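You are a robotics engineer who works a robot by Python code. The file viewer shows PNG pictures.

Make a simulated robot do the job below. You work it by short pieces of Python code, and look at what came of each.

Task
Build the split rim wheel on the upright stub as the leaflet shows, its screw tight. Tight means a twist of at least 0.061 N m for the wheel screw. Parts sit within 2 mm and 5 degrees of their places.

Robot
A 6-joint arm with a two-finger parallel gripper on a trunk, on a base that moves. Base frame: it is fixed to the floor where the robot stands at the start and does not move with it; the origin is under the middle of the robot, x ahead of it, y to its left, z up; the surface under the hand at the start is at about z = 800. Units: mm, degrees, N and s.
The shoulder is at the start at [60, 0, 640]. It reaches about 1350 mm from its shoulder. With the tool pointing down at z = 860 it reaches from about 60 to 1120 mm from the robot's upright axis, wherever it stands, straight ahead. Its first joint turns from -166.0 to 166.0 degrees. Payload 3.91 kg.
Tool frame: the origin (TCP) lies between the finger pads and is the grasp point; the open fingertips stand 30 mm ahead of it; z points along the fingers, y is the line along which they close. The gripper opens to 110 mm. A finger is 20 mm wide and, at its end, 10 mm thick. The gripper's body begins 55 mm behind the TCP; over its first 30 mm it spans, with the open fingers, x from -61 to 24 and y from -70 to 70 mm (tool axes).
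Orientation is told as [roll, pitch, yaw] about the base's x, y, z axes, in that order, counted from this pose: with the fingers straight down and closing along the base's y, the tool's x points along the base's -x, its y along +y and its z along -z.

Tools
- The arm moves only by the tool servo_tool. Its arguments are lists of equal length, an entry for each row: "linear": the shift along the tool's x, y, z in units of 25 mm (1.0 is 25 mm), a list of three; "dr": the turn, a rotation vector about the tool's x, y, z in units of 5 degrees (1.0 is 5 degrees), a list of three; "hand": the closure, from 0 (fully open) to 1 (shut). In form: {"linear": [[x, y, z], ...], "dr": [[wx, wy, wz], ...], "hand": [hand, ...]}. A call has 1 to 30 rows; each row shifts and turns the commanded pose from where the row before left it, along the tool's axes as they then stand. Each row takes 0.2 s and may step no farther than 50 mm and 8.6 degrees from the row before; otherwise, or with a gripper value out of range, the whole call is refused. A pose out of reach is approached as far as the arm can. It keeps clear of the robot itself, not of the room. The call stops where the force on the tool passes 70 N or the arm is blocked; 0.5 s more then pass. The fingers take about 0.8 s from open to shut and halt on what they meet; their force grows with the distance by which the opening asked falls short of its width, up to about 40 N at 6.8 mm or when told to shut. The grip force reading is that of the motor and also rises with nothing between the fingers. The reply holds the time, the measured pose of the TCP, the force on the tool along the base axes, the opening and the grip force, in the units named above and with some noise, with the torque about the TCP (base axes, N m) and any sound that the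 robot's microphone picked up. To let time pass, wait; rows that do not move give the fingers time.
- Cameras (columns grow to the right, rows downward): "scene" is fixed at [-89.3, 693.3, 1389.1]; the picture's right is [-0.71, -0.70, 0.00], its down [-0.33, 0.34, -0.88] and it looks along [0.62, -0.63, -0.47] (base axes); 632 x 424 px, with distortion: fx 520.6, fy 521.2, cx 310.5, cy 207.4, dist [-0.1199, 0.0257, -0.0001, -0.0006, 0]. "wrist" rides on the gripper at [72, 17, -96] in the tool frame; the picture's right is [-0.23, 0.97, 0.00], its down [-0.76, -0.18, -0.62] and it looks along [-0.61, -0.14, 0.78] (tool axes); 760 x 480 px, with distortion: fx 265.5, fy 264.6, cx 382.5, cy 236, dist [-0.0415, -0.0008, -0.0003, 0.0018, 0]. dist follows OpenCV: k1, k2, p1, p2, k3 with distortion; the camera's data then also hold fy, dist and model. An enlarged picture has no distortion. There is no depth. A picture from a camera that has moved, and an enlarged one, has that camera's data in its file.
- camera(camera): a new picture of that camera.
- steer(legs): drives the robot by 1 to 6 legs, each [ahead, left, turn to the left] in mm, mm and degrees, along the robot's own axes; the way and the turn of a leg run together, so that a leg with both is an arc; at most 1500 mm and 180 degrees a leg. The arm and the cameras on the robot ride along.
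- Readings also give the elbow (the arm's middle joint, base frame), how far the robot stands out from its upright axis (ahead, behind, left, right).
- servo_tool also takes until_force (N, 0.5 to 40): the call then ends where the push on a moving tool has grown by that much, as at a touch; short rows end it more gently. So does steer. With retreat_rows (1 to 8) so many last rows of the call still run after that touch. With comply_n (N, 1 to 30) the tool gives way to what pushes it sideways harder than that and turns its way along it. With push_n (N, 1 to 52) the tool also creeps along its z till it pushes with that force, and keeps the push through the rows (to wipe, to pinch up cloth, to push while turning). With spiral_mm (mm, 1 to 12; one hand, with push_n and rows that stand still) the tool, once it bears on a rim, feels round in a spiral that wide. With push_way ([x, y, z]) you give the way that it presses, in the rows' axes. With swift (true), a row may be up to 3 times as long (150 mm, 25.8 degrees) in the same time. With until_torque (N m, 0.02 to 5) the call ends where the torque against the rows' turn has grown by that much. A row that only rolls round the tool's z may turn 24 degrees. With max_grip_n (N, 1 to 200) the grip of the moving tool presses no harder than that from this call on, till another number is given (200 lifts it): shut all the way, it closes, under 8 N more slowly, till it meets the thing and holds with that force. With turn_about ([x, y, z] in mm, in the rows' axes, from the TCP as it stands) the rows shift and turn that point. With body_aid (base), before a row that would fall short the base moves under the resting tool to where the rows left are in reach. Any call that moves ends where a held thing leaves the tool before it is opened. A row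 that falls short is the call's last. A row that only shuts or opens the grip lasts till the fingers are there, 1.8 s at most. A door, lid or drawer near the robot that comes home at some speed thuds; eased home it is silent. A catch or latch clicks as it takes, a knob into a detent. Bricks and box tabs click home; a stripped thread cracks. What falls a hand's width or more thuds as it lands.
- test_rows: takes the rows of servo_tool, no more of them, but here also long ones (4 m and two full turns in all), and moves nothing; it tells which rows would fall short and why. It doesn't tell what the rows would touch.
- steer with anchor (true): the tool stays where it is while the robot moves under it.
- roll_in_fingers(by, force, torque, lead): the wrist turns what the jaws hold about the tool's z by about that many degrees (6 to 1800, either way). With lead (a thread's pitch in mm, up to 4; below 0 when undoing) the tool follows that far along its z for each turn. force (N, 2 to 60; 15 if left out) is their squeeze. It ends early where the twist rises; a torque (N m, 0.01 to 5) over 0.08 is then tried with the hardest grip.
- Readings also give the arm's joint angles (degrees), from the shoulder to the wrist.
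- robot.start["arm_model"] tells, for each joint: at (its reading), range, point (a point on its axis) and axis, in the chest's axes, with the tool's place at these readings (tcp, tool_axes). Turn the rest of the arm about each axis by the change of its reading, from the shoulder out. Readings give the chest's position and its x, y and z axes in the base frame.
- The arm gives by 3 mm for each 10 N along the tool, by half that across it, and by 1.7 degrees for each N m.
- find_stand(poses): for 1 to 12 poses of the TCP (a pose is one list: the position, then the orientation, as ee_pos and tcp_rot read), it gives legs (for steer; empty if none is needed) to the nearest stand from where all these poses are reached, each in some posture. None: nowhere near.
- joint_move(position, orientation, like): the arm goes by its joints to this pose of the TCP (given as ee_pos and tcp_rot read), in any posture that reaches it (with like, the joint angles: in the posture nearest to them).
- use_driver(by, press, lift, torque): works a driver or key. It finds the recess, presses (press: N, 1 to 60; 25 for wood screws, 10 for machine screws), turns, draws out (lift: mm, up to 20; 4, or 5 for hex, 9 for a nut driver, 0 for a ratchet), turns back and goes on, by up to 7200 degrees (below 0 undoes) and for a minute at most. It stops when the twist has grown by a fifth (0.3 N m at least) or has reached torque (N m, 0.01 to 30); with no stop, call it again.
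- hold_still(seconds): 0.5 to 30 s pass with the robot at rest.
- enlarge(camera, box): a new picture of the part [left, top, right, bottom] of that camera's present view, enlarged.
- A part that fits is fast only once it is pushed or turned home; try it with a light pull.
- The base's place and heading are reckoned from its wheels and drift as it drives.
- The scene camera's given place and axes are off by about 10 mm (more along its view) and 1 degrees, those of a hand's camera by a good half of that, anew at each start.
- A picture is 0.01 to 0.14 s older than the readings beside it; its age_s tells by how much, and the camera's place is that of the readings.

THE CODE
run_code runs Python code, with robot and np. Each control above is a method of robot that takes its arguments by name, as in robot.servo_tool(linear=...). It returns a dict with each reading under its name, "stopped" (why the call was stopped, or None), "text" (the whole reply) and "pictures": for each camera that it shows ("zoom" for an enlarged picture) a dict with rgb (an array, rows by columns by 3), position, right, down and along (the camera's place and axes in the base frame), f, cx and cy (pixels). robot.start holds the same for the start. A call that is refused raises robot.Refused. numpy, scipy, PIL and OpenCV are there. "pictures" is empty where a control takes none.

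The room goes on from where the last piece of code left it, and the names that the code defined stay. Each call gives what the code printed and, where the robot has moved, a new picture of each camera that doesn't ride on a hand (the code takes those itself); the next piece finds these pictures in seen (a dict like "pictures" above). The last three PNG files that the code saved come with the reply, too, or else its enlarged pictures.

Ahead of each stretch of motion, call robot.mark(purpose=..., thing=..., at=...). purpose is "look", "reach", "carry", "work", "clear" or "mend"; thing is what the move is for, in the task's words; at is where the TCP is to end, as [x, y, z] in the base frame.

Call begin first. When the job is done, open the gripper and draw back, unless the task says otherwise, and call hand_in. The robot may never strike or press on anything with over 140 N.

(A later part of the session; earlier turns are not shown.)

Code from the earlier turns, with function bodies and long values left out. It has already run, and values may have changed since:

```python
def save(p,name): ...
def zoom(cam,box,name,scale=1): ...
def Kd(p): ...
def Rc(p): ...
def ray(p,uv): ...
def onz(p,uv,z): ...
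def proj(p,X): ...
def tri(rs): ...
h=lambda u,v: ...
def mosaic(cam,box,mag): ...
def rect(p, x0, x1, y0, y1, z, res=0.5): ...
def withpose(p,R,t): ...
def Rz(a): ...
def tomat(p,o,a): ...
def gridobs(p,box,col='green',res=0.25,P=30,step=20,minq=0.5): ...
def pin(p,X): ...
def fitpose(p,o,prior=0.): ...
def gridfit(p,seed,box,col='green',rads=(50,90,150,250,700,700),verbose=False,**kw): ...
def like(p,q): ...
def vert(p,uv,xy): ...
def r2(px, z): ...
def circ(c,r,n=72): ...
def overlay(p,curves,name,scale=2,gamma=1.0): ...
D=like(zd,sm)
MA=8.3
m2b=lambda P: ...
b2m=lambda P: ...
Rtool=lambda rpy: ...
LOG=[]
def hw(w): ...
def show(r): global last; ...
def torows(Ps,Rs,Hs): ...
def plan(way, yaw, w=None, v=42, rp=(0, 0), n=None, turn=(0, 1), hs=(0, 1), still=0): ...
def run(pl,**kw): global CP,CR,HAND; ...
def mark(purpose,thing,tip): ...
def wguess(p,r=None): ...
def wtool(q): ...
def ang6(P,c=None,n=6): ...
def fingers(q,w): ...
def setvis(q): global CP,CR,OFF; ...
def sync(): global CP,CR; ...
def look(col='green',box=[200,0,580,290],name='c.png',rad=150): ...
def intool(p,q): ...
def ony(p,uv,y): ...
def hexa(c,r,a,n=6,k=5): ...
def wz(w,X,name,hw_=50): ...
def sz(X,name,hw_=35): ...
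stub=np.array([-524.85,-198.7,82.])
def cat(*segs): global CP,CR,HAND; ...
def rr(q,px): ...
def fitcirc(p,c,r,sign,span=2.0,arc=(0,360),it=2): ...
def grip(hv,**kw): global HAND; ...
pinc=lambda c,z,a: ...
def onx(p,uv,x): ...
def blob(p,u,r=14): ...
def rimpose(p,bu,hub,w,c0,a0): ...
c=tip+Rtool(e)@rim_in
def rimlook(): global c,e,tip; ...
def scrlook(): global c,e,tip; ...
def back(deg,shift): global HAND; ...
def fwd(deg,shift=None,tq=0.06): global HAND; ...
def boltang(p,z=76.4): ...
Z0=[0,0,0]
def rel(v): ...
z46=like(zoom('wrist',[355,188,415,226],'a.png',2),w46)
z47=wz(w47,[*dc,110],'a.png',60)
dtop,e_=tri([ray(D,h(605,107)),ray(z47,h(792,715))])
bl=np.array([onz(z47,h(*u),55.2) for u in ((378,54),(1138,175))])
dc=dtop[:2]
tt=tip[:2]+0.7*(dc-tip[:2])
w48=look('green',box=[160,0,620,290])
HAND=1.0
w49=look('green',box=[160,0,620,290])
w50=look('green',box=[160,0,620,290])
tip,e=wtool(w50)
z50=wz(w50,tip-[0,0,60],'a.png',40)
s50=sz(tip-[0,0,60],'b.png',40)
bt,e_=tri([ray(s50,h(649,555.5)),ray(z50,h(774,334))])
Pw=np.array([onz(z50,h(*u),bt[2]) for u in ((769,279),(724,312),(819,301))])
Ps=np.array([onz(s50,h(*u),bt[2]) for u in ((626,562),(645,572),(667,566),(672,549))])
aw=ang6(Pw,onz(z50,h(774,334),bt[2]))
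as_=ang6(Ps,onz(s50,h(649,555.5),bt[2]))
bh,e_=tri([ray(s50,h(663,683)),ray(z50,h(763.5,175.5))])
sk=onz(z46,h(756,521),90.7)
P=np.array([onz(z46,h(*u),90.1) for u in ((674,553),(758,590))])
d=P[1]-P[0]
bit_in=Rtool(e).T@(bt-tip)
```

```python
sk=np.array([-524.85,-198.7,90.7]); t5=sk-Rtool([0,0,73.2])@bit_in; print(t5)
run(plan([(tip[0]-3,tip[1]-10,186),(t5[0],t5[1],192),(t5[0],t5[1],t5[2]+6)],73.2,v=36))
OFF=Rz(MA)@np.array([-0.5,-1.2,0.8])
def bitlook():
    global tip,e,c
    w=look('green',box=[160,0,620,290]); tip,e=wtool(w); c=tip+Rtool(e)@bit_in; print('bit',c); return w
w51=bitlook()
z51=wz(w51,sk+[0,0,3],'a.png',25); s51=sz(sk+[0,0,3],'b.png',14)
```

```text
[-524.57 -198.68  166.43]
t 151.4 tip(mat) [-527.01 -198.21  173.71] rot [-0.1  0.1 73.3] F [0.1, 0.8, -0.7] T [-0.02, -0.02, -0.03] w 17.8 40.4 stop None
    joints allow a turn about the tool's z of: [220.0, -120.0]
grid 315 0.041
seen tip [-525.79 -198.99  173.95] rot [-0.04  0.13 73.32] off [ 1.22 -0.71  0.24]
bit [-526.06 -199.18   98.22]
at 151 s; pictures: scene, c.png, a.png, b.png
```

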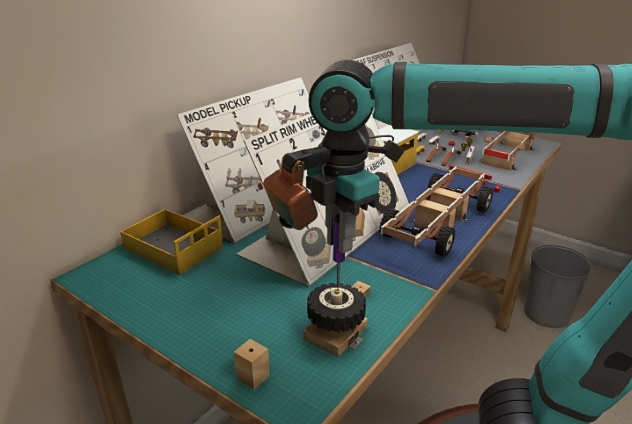

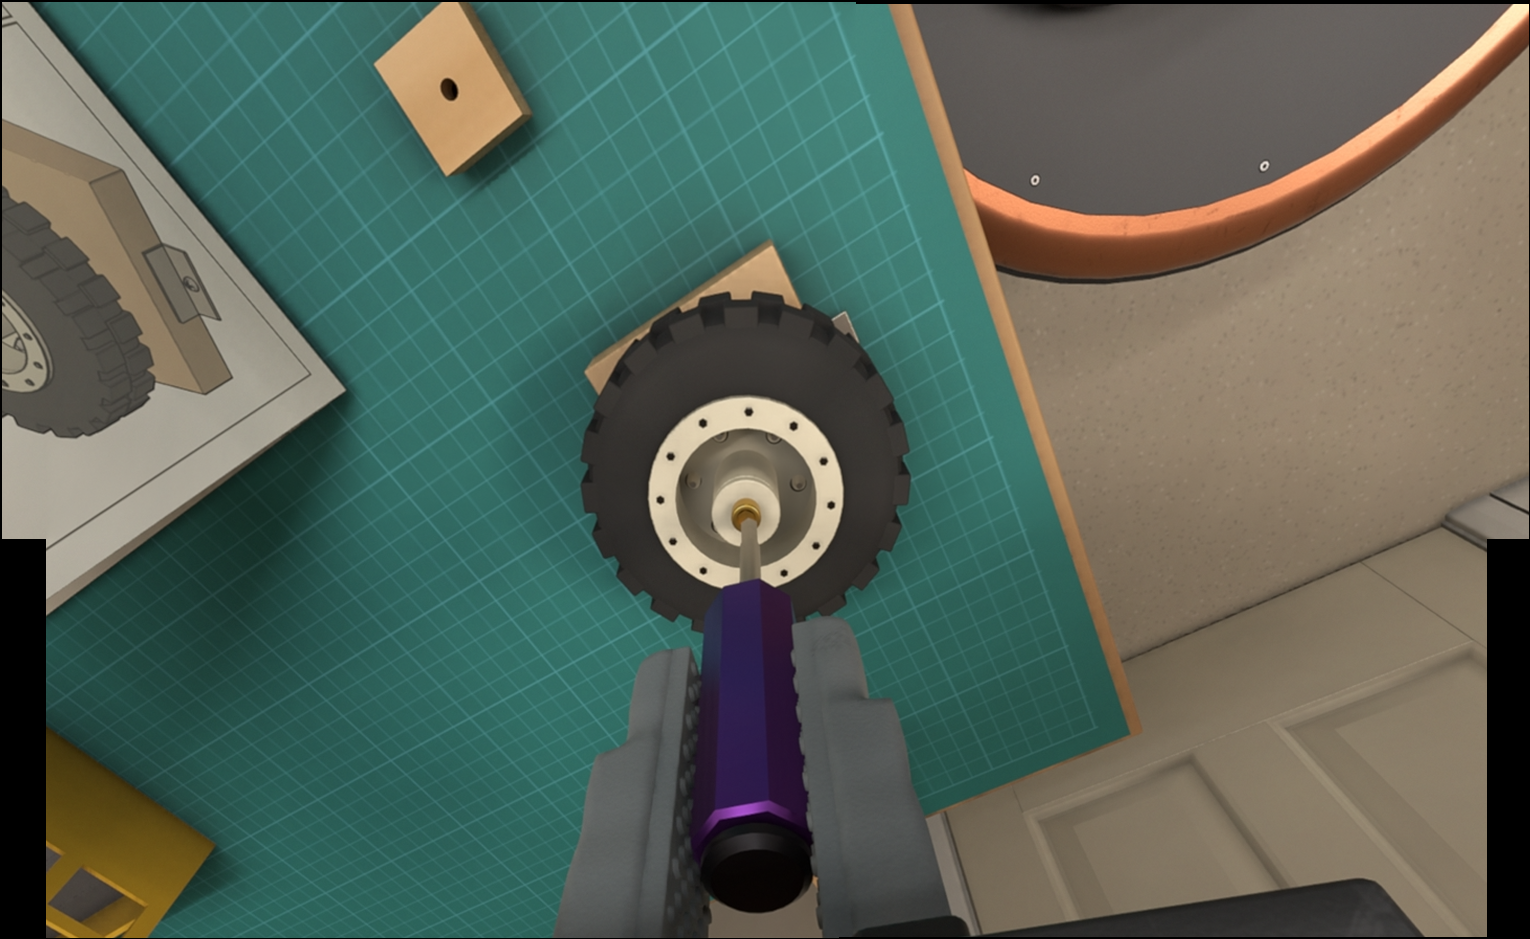

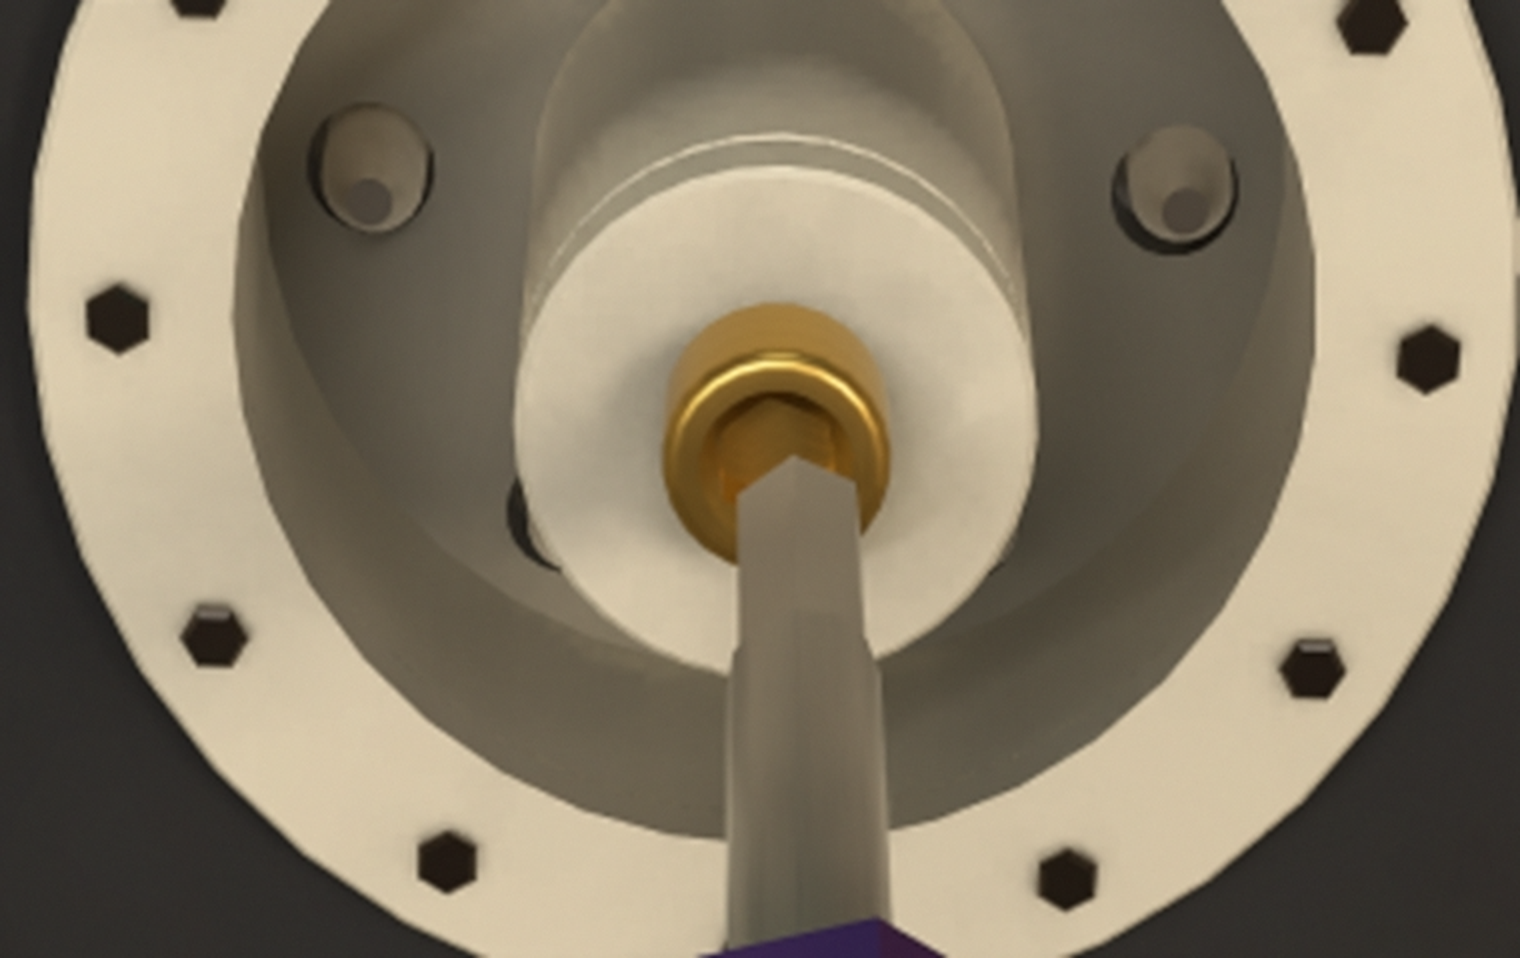

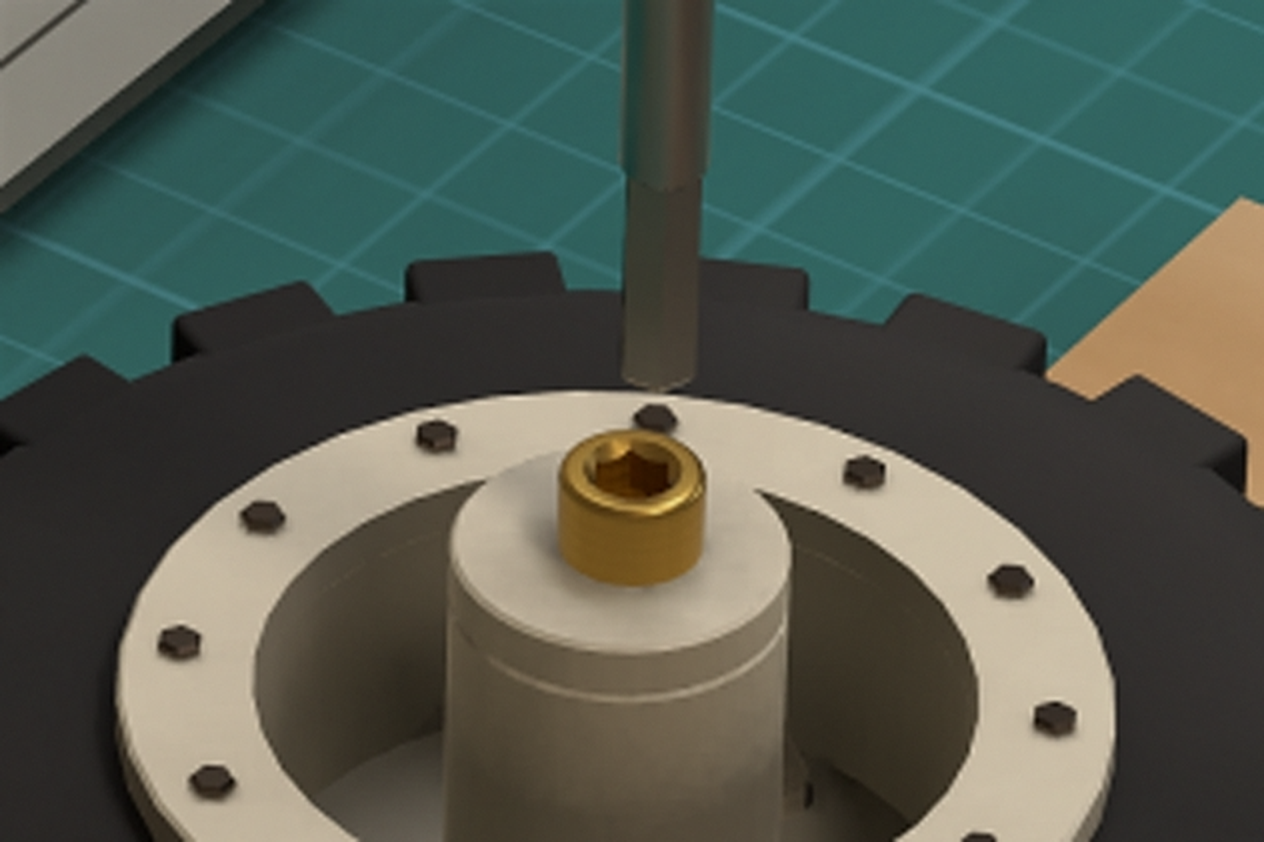

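```python
print(tri([ray(z51,h(776,463)),ray(s51,h(633,467))]))
r=show(robot.servo_tool(linear=[rel([.85,.35,-2]),rel([0,0,-2.2]),rel([0,0,-1.3])],dr=[Z0]*3,hand=[1.0]*3))
w52=bitlook()
z52=wz(w52,sk+[0,0,3],'a.png',25); s52=sz(sk+[0,0,3],'b.png',14)
```

```text
(array([-524.88, -198.83,   90.82]), [np.float64(0.024860089598276187), np.float64(0.024860089598267878)])
t 152.4 tip(mat) [-523.32 -196.42  166.11] rot [-0.1  0.2 73.3] F [-0.9, 0.2, -0.4] T [0.02, -0.02, 0.0] w 17.8 39.9 stop None
    joints allow a turn about the tool's z of: [220.0, -120.0]
grid 310 0.04
seen tip [-524.07 -197.88  167.03] rot [-0.02  0.14 73.32] off [-0.75 -1.38  0.92]
bit [-524.37 -198.08   91.31]
at 152 s; pictures: scene, c.png, a.png, b.png
```

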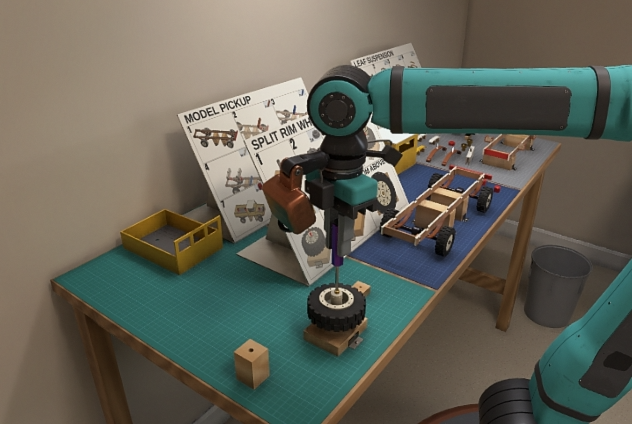

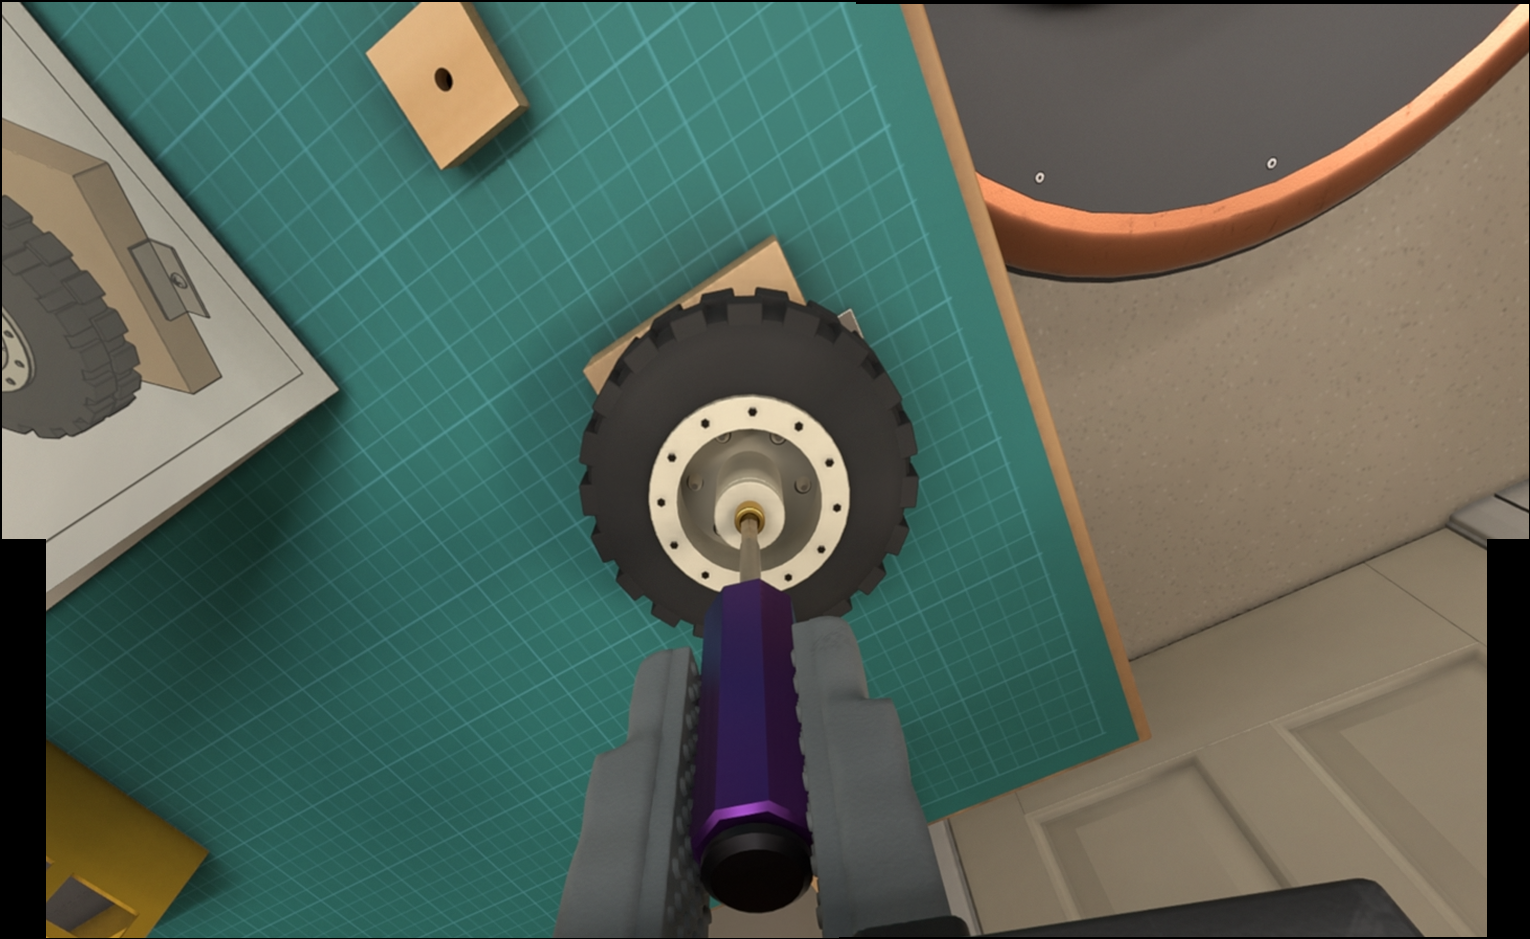

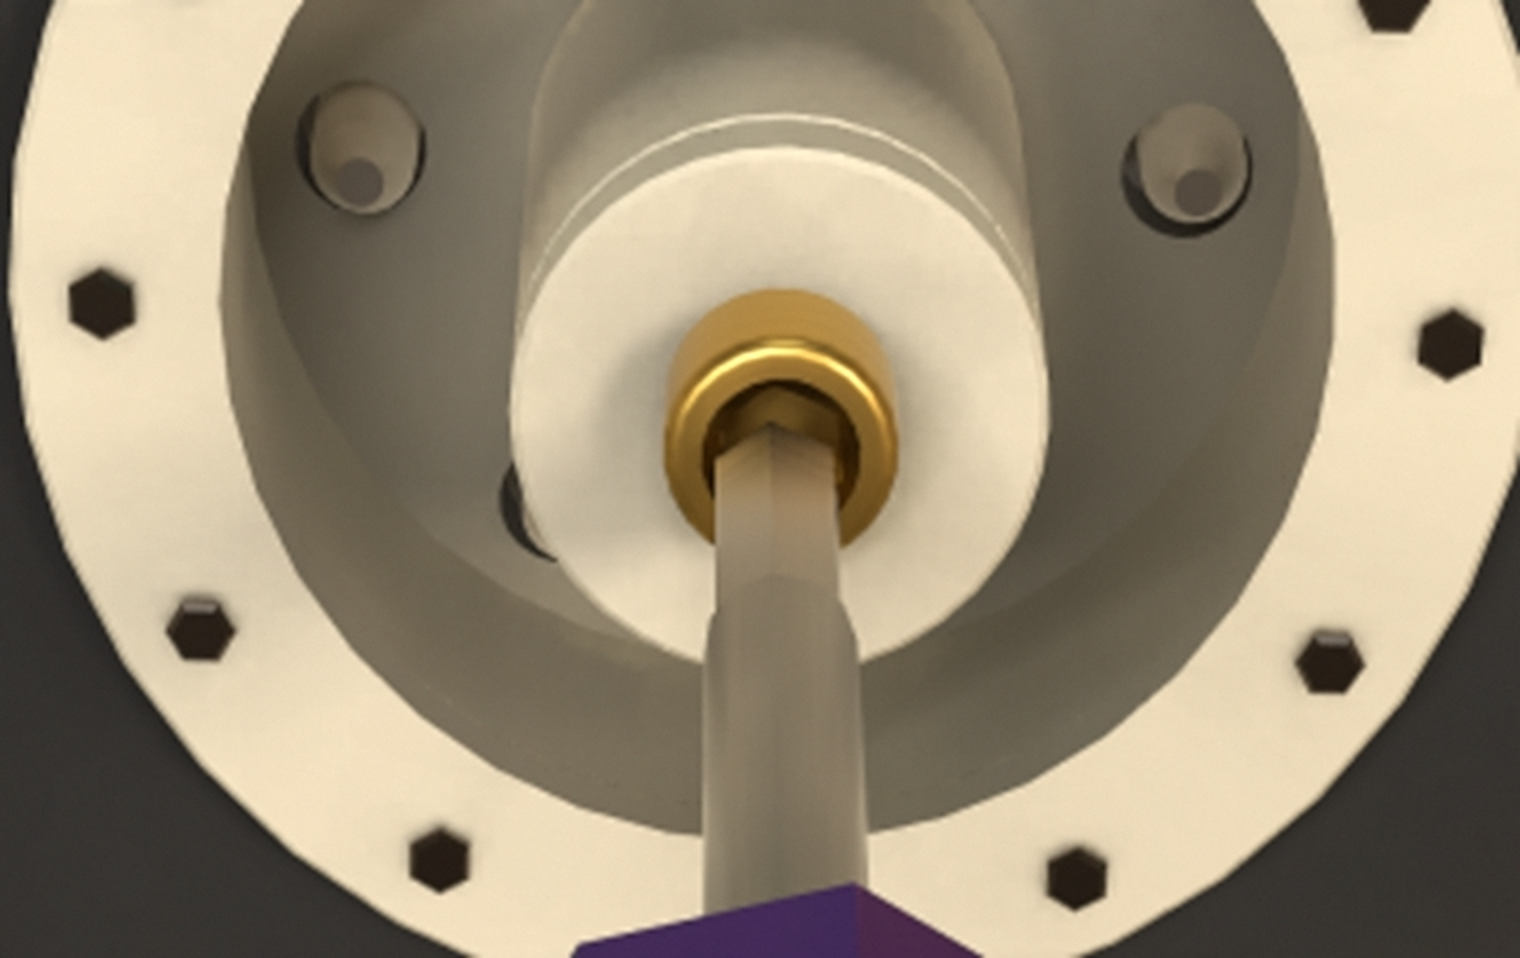

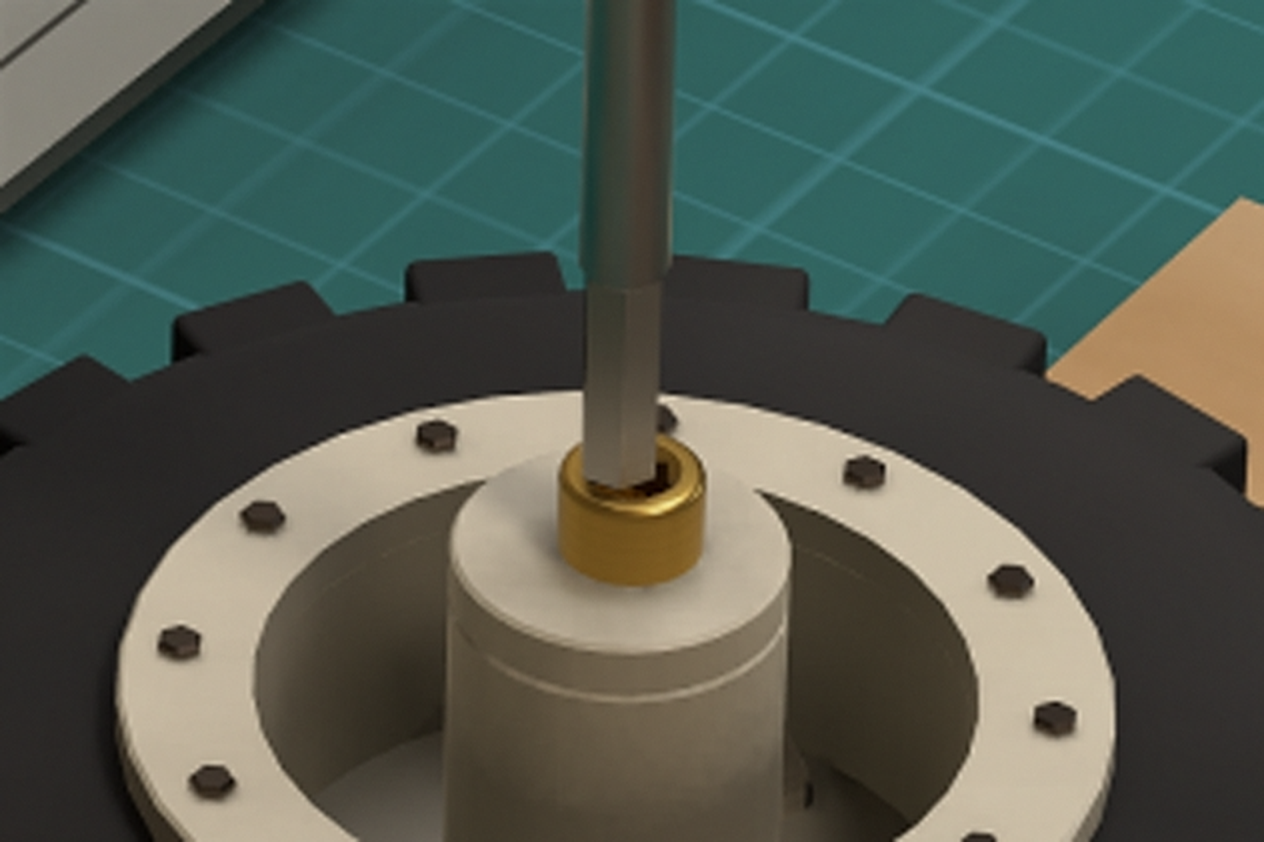

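```python
mark('work','wheel screw',t5-[0,0,3])
r=show(robot.servo_tool(linear=[rel([-.3,-.45,0]),Z0]+[rel([0,0,-1.0])]*5,dr=[Z0]*7,hand=[1.0]*7,until_force=8))
w53=bitlook()
z53=wz(w53,sk+[0,0,3],'a.png',25); s53=sz(sk+[0,0,3],'b.png',14)
```

```text
t 154.1 tip(mat) [-524.62 -197.75  164.11] rot [-0.1 -0.2 73.2] F [-0.7, 1.3, 3.6] T [0.12, 0.02, -0.02] w 17.8 39.5 stop None
    joints allow a turn about the tool's z of: [220.0, -120.0]
grid 308 0.04
seen tip [-524.86 -198.8   164.15] rot [-0.02 -0.08 73.33] off [-0.26 -1.09  0.04]
bit [-525.08 -198.73   88.42]
at 154 s; pictures: scene, c.png, a.png, b.png
```

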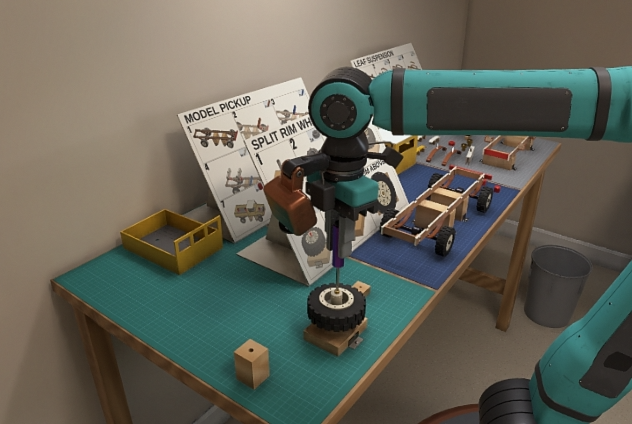

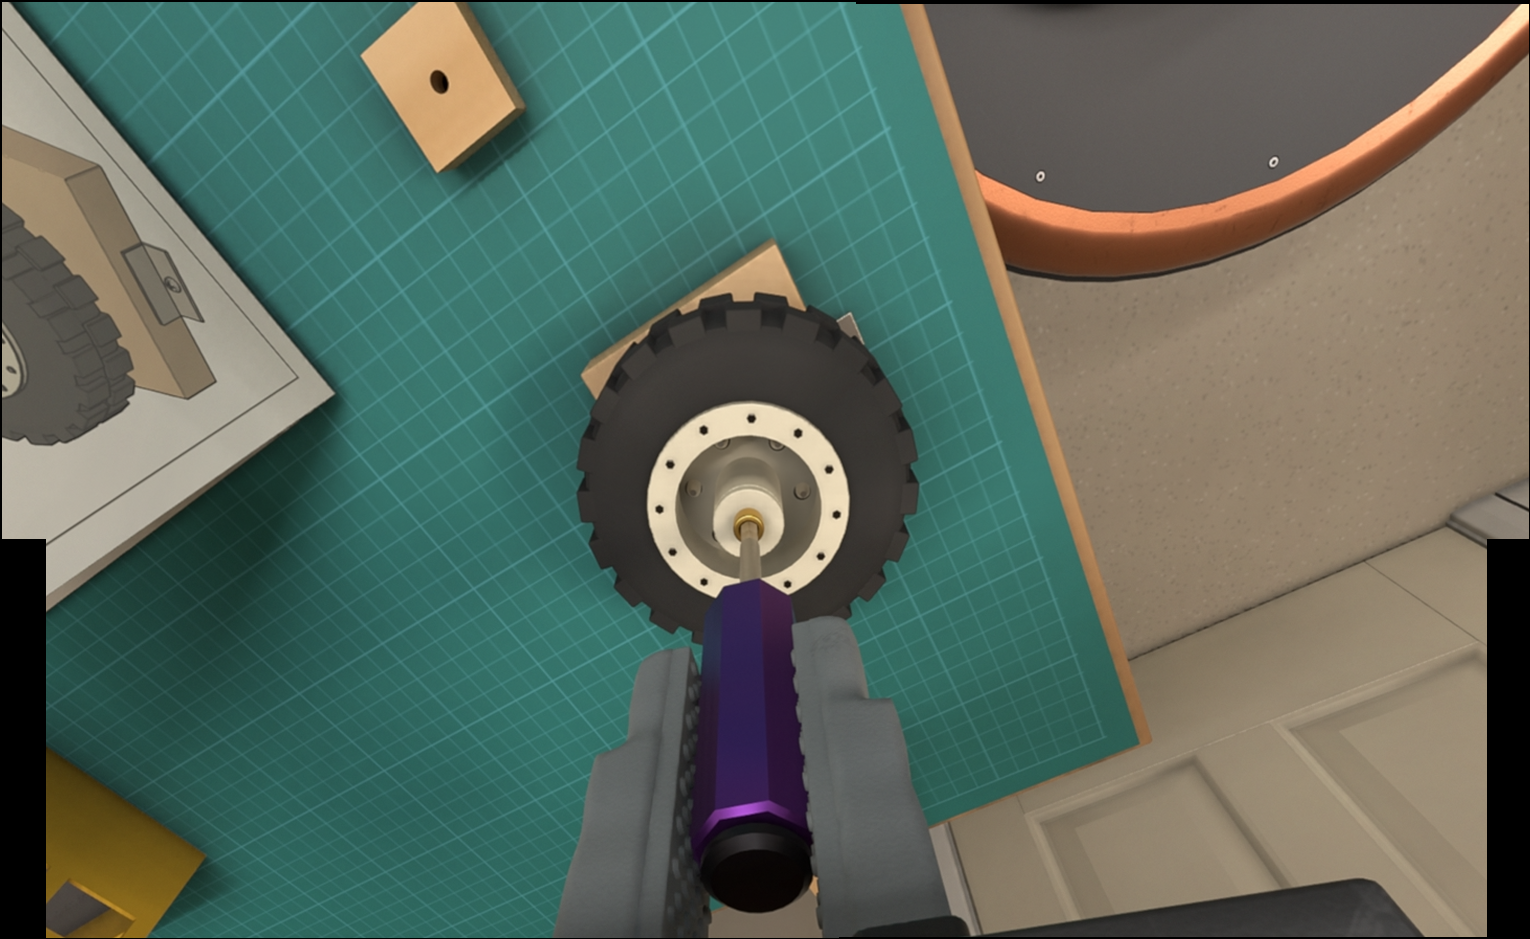

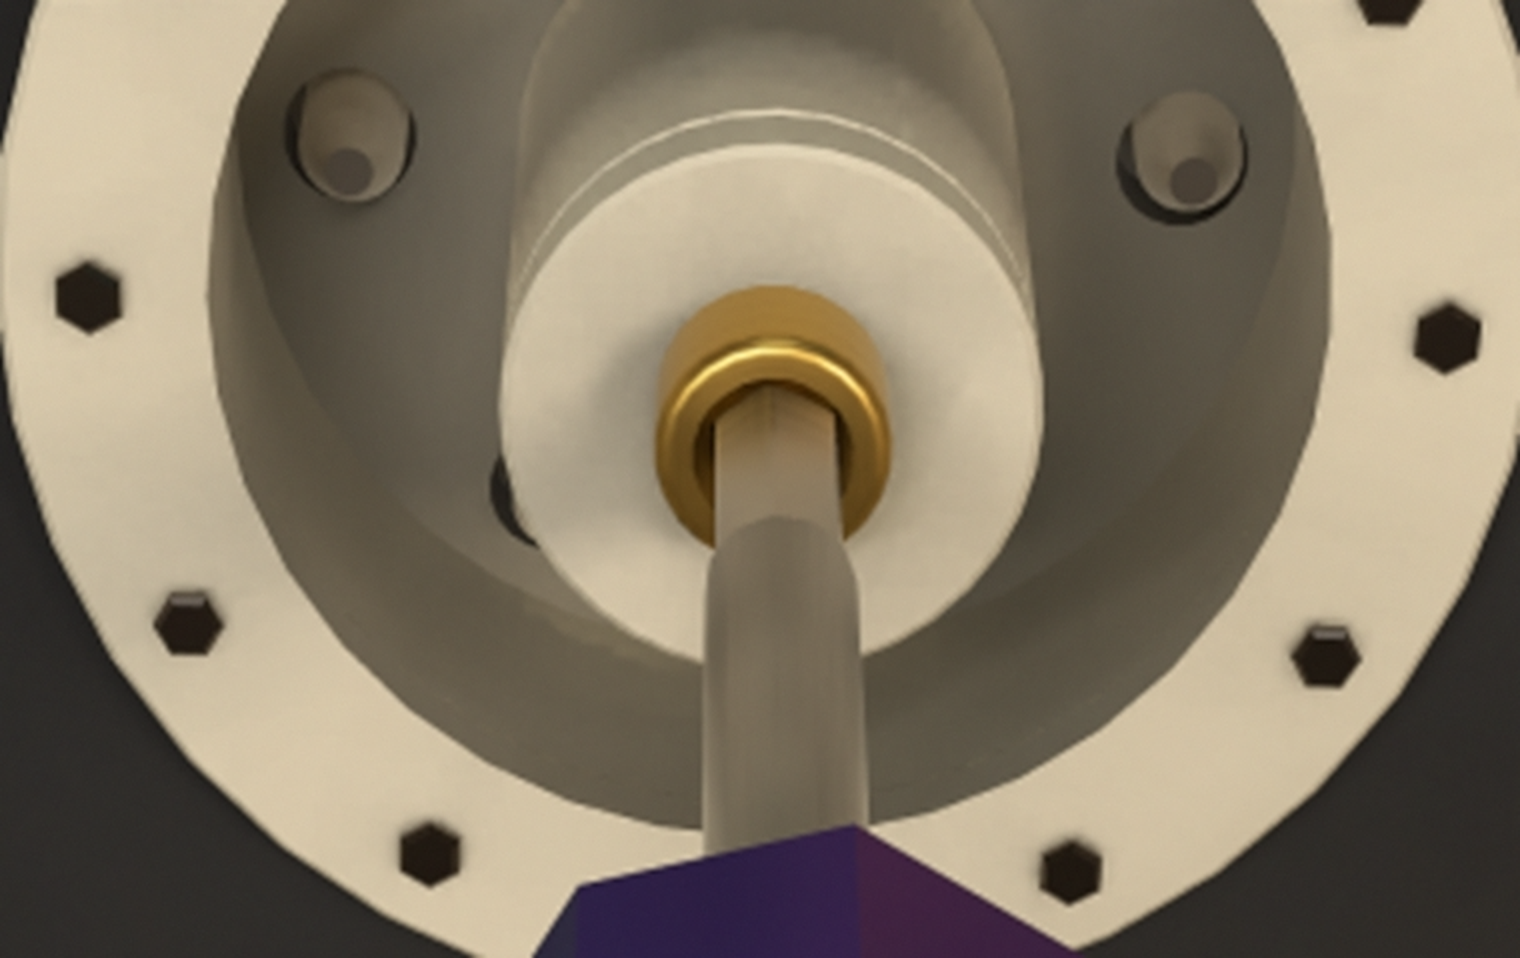

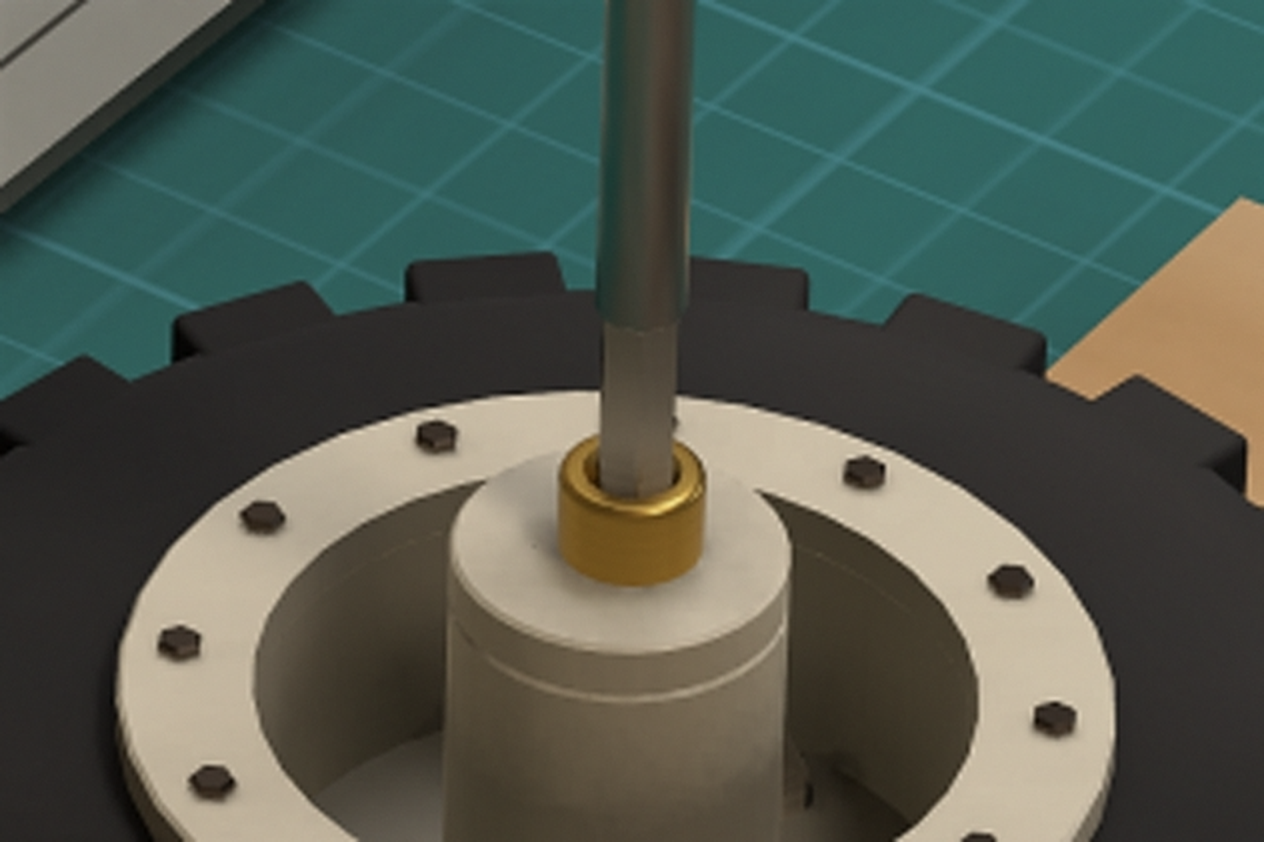

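```python
import inspect
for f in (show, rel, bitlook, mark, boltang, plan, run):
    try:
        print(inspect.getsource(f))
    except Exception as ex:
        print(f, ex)
w=bitlook()
print(type(w))
```

```text
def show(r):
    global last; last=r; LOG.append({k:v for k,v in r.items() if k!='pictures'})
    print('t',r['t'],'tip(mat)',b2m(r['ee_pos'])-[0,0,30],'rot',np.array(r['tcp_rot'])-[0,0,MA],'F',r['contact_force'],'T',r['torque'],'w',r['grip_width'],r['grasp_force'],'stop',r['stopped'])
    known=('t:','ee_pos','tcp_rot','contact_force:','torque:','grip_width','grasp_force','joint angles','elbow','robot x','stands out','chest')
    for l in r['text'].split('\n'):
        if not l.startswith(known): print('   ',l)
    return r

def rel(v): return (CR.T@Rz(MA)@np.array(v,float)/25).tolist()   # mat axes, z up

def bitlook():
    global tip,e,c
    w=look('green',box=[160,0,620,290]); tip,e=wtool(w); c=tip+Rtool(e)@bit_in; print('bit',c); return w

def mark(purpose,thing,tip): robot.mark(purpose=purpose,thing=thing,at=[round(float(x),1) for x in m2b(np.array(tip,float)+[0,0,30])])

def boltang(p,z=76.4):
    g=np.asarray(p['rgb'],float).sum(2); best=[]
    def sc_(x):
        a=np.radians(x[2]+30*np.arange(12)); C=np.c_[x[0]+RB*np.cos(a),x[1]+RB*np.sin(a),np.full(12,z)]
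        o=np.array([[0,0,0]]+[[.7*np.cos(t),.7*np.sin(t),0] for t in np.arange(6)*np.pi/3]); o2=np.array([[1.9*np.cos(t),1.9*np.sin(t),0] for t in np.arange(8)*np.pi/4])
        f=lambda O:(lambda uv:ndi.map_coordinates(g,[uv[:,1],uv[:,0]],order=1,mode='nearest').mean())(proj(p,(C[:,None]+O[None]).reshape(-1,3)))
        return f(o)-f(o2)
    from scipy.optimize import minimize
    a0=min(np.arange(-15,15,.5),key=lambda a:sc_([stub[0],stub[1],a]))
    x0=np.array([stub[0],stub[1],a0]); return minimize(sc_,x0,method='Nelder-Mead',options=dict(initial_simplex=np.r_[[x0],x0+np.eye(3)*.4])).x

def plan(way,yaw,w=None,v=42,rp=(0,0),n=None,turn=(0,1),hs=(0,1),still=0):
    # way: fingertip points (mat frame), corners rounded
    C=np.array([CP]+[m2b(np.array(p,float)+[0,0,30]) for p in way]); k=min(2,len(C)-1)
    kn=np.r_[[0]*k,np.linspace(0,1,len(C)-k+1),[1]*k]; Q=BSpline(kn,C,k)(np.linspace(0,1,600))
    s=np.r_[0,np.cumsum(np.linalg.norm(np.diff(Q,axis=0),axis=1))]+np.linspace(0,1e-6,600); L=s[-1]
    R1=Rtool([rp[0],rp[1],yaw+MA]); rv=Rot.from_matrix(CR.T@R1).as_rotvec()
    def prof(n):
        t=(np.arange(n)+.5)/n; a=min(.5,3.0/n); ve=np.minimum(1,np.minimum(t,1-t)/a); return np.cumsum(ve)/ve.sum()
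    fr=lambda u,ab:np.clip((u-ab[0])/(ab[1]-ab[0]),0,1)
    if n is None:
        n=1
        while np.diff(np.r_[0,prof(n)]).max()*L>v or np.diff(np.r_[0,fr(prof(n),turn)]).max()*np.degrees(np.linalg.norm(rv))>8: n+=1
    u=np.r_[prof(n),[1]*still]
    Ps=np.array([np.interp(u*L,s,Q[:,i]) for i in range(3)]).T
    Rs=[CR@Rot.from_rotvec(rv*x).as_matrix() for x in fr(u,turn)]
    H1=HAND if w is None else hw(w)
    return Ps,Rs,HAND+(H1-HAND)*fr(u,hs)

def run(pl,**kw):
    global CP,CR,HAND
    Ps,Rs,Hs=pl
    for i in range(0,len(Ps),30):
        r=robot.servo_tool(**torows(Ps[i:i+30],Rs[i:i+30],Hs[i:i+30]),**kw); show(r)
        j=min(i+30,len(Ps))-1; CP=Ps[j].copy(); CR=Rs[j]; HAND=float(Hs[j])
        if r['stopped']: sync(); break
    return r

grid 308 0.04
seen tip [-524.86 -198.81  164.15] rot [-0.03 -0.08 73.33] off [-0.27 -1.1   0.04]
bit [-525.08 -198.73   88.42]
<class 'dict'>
at 154 s; pictures: c.png
```

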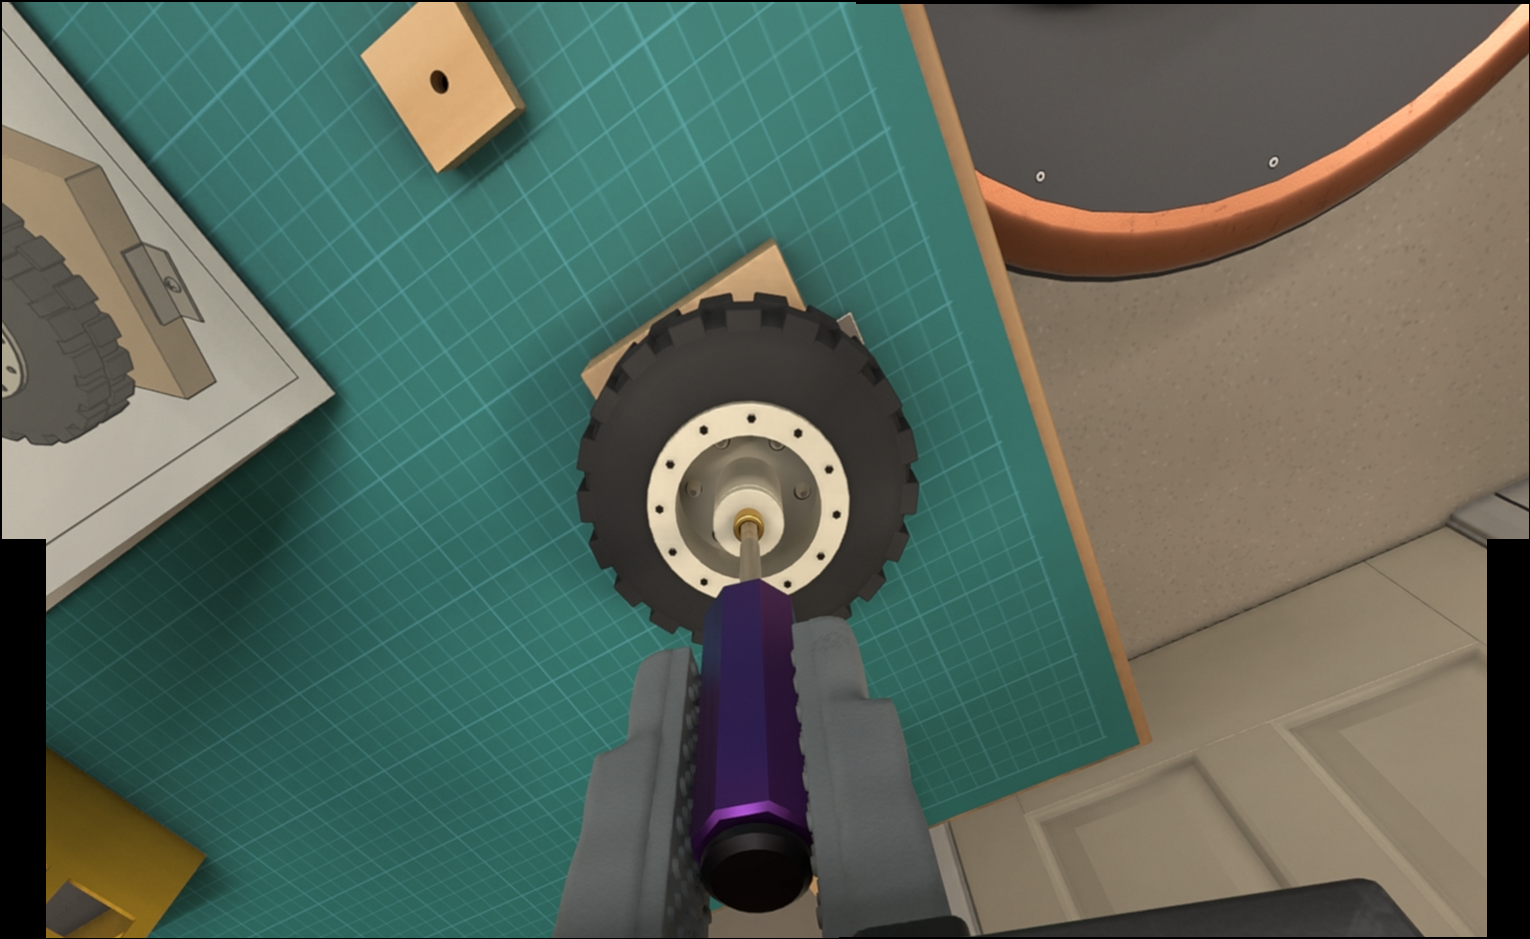

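```python
for r in LOG[-8:]:
    print(r['t'], r['contact_force'], r['torque'], r['tcp_rot'], r['stopped'])
print(LOG[-1]['text'])
print(boltang(w))
wz(w,sk,'z1.png',30)
```

```text
140.8 [0.6, -0.1, 0.0] [0.02, 0.02, -0.04] [0.1, -0.4, 84.6] None
144.1 [0.8, -0.1, -0.2] [0.05, -0.02, 0.01] [0.1, 0.2, 75.5] None
146.0 [0.0, -1.1, 1.2] [0.02, 0.02, -0.03] [0.1, -0.2, 75.6] None
146.7 [0.4, 0.4, 0.2] [-0.03, 0.0, 0.01] [0.2, -0.2, 75.6] None
148.7 [0.2, -0.6, -0.5] [0.0, -0.03, -0.02] [0.2, -0.2, 75.6] None
151.4 [0.1, 0.8, -0.7] [-0.02, -0.02, -0.03] [-0.1, 0.1, 81.6] None
152.4 [-0.9, 0.2, -0.4] [0.02, -0.02, 0.0] [-0.1, 0.2, 81.6] None
154.1 [-0.7, 1.3, 3.6] [0.12, 0.02, -0.02] [-0.1, -0.2, 81.5] None
t: 154.1
ee_pos: [348.9, 177.2, 994.5]
tcp_rot: [-0.1, -0.2, 81.5]
contact_force: [-0.7, 1.3, 3.6]
torque: [0.12, 0.02, -0.02]
grip_width: 17.8
grasp_force: 39.5
joint angles: [-31.5, -25.3, 0.0, 119.7, 0.1, 85.4, -50.1]
elbow: [-119.7, -111.1, 1192.7]
joints allow a turn about the tool's z of: [220.0, -120.0]
robot x, y, heading: [1.4, 1.6, 0.1]
stands out: [411.0, 305.0, 305.0, 305.0]
chest position: [60.4, -0.8, 638.9]
chest axes: [[1.0, 0.0, -0.0008], [0.0, 1.0, 0.0], [0.0008, 0.0, 1.0]]
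[-524.39 -198.23   -1.54]
at 154 s; pictures: z1.png
```

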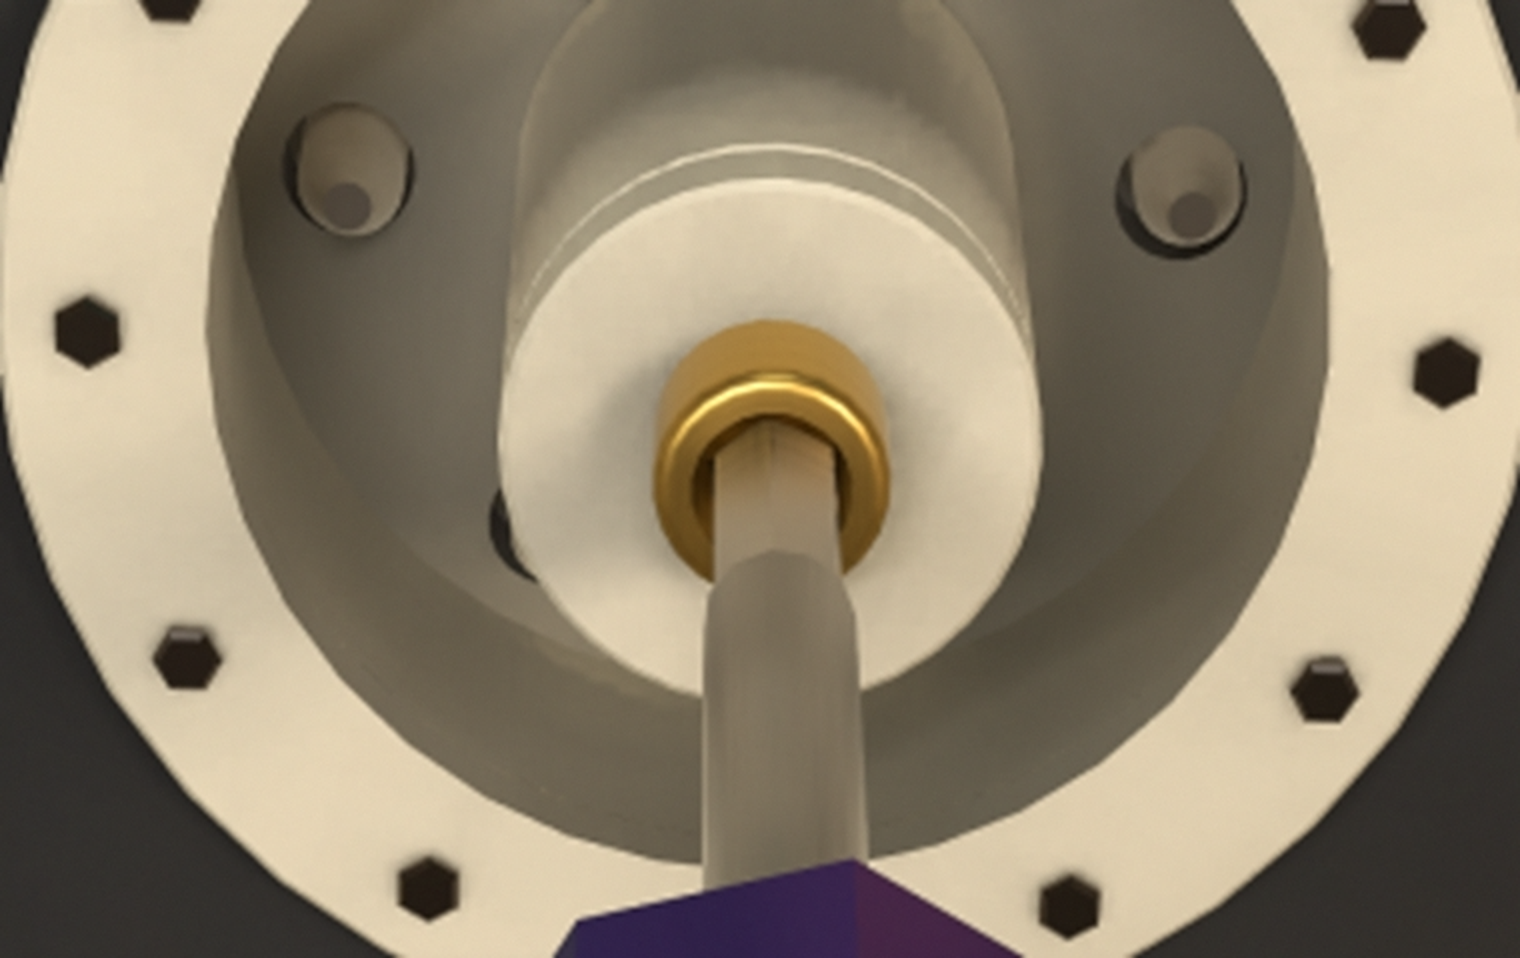

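```python
mark('work','wheel screw',[-524.86,-198.8,164.0])
n=20
lin=[[0,0,0.5/25],[0,0,0.5/25]]+[Z0]*(n-2)
r=show(robot.servo_tool(linear=lin,dr=[[0,0,0.4]]*n,hand=[1.0]*n,until_torque=0.12))
w=bitlook(); print(boltang(w)); wz(w,sk,'z1.png',30)
```

```text
t 155.9 tip(mat) [-524.07 -197.43  163.01] rot [-0.2  0.4 62.9] F [-1.4, -0.2, 0.3] T [-0.1, 0.06, -0.01] w 17.8 40.1 stop stopped in row 7: the torque grew by the amount asked; the commanded pose is now the measured one
    joints allow a turn about the tool's z of: [210.0, -130.0]
    stopped in row 7: the torque grew by the amount asked; the commanded pose is now the measured one
grid 308 0.04
seen tip [-524.59 -198.19  164.06] rot [-0.18  0.42 62.85] off [-0.51 -0.53  1.05]
bit [-524.91 -198.75   88.33]
[-524.4  -198.28   -1.62]
at 156 s; pictures: scene, c.png, z1.png
```

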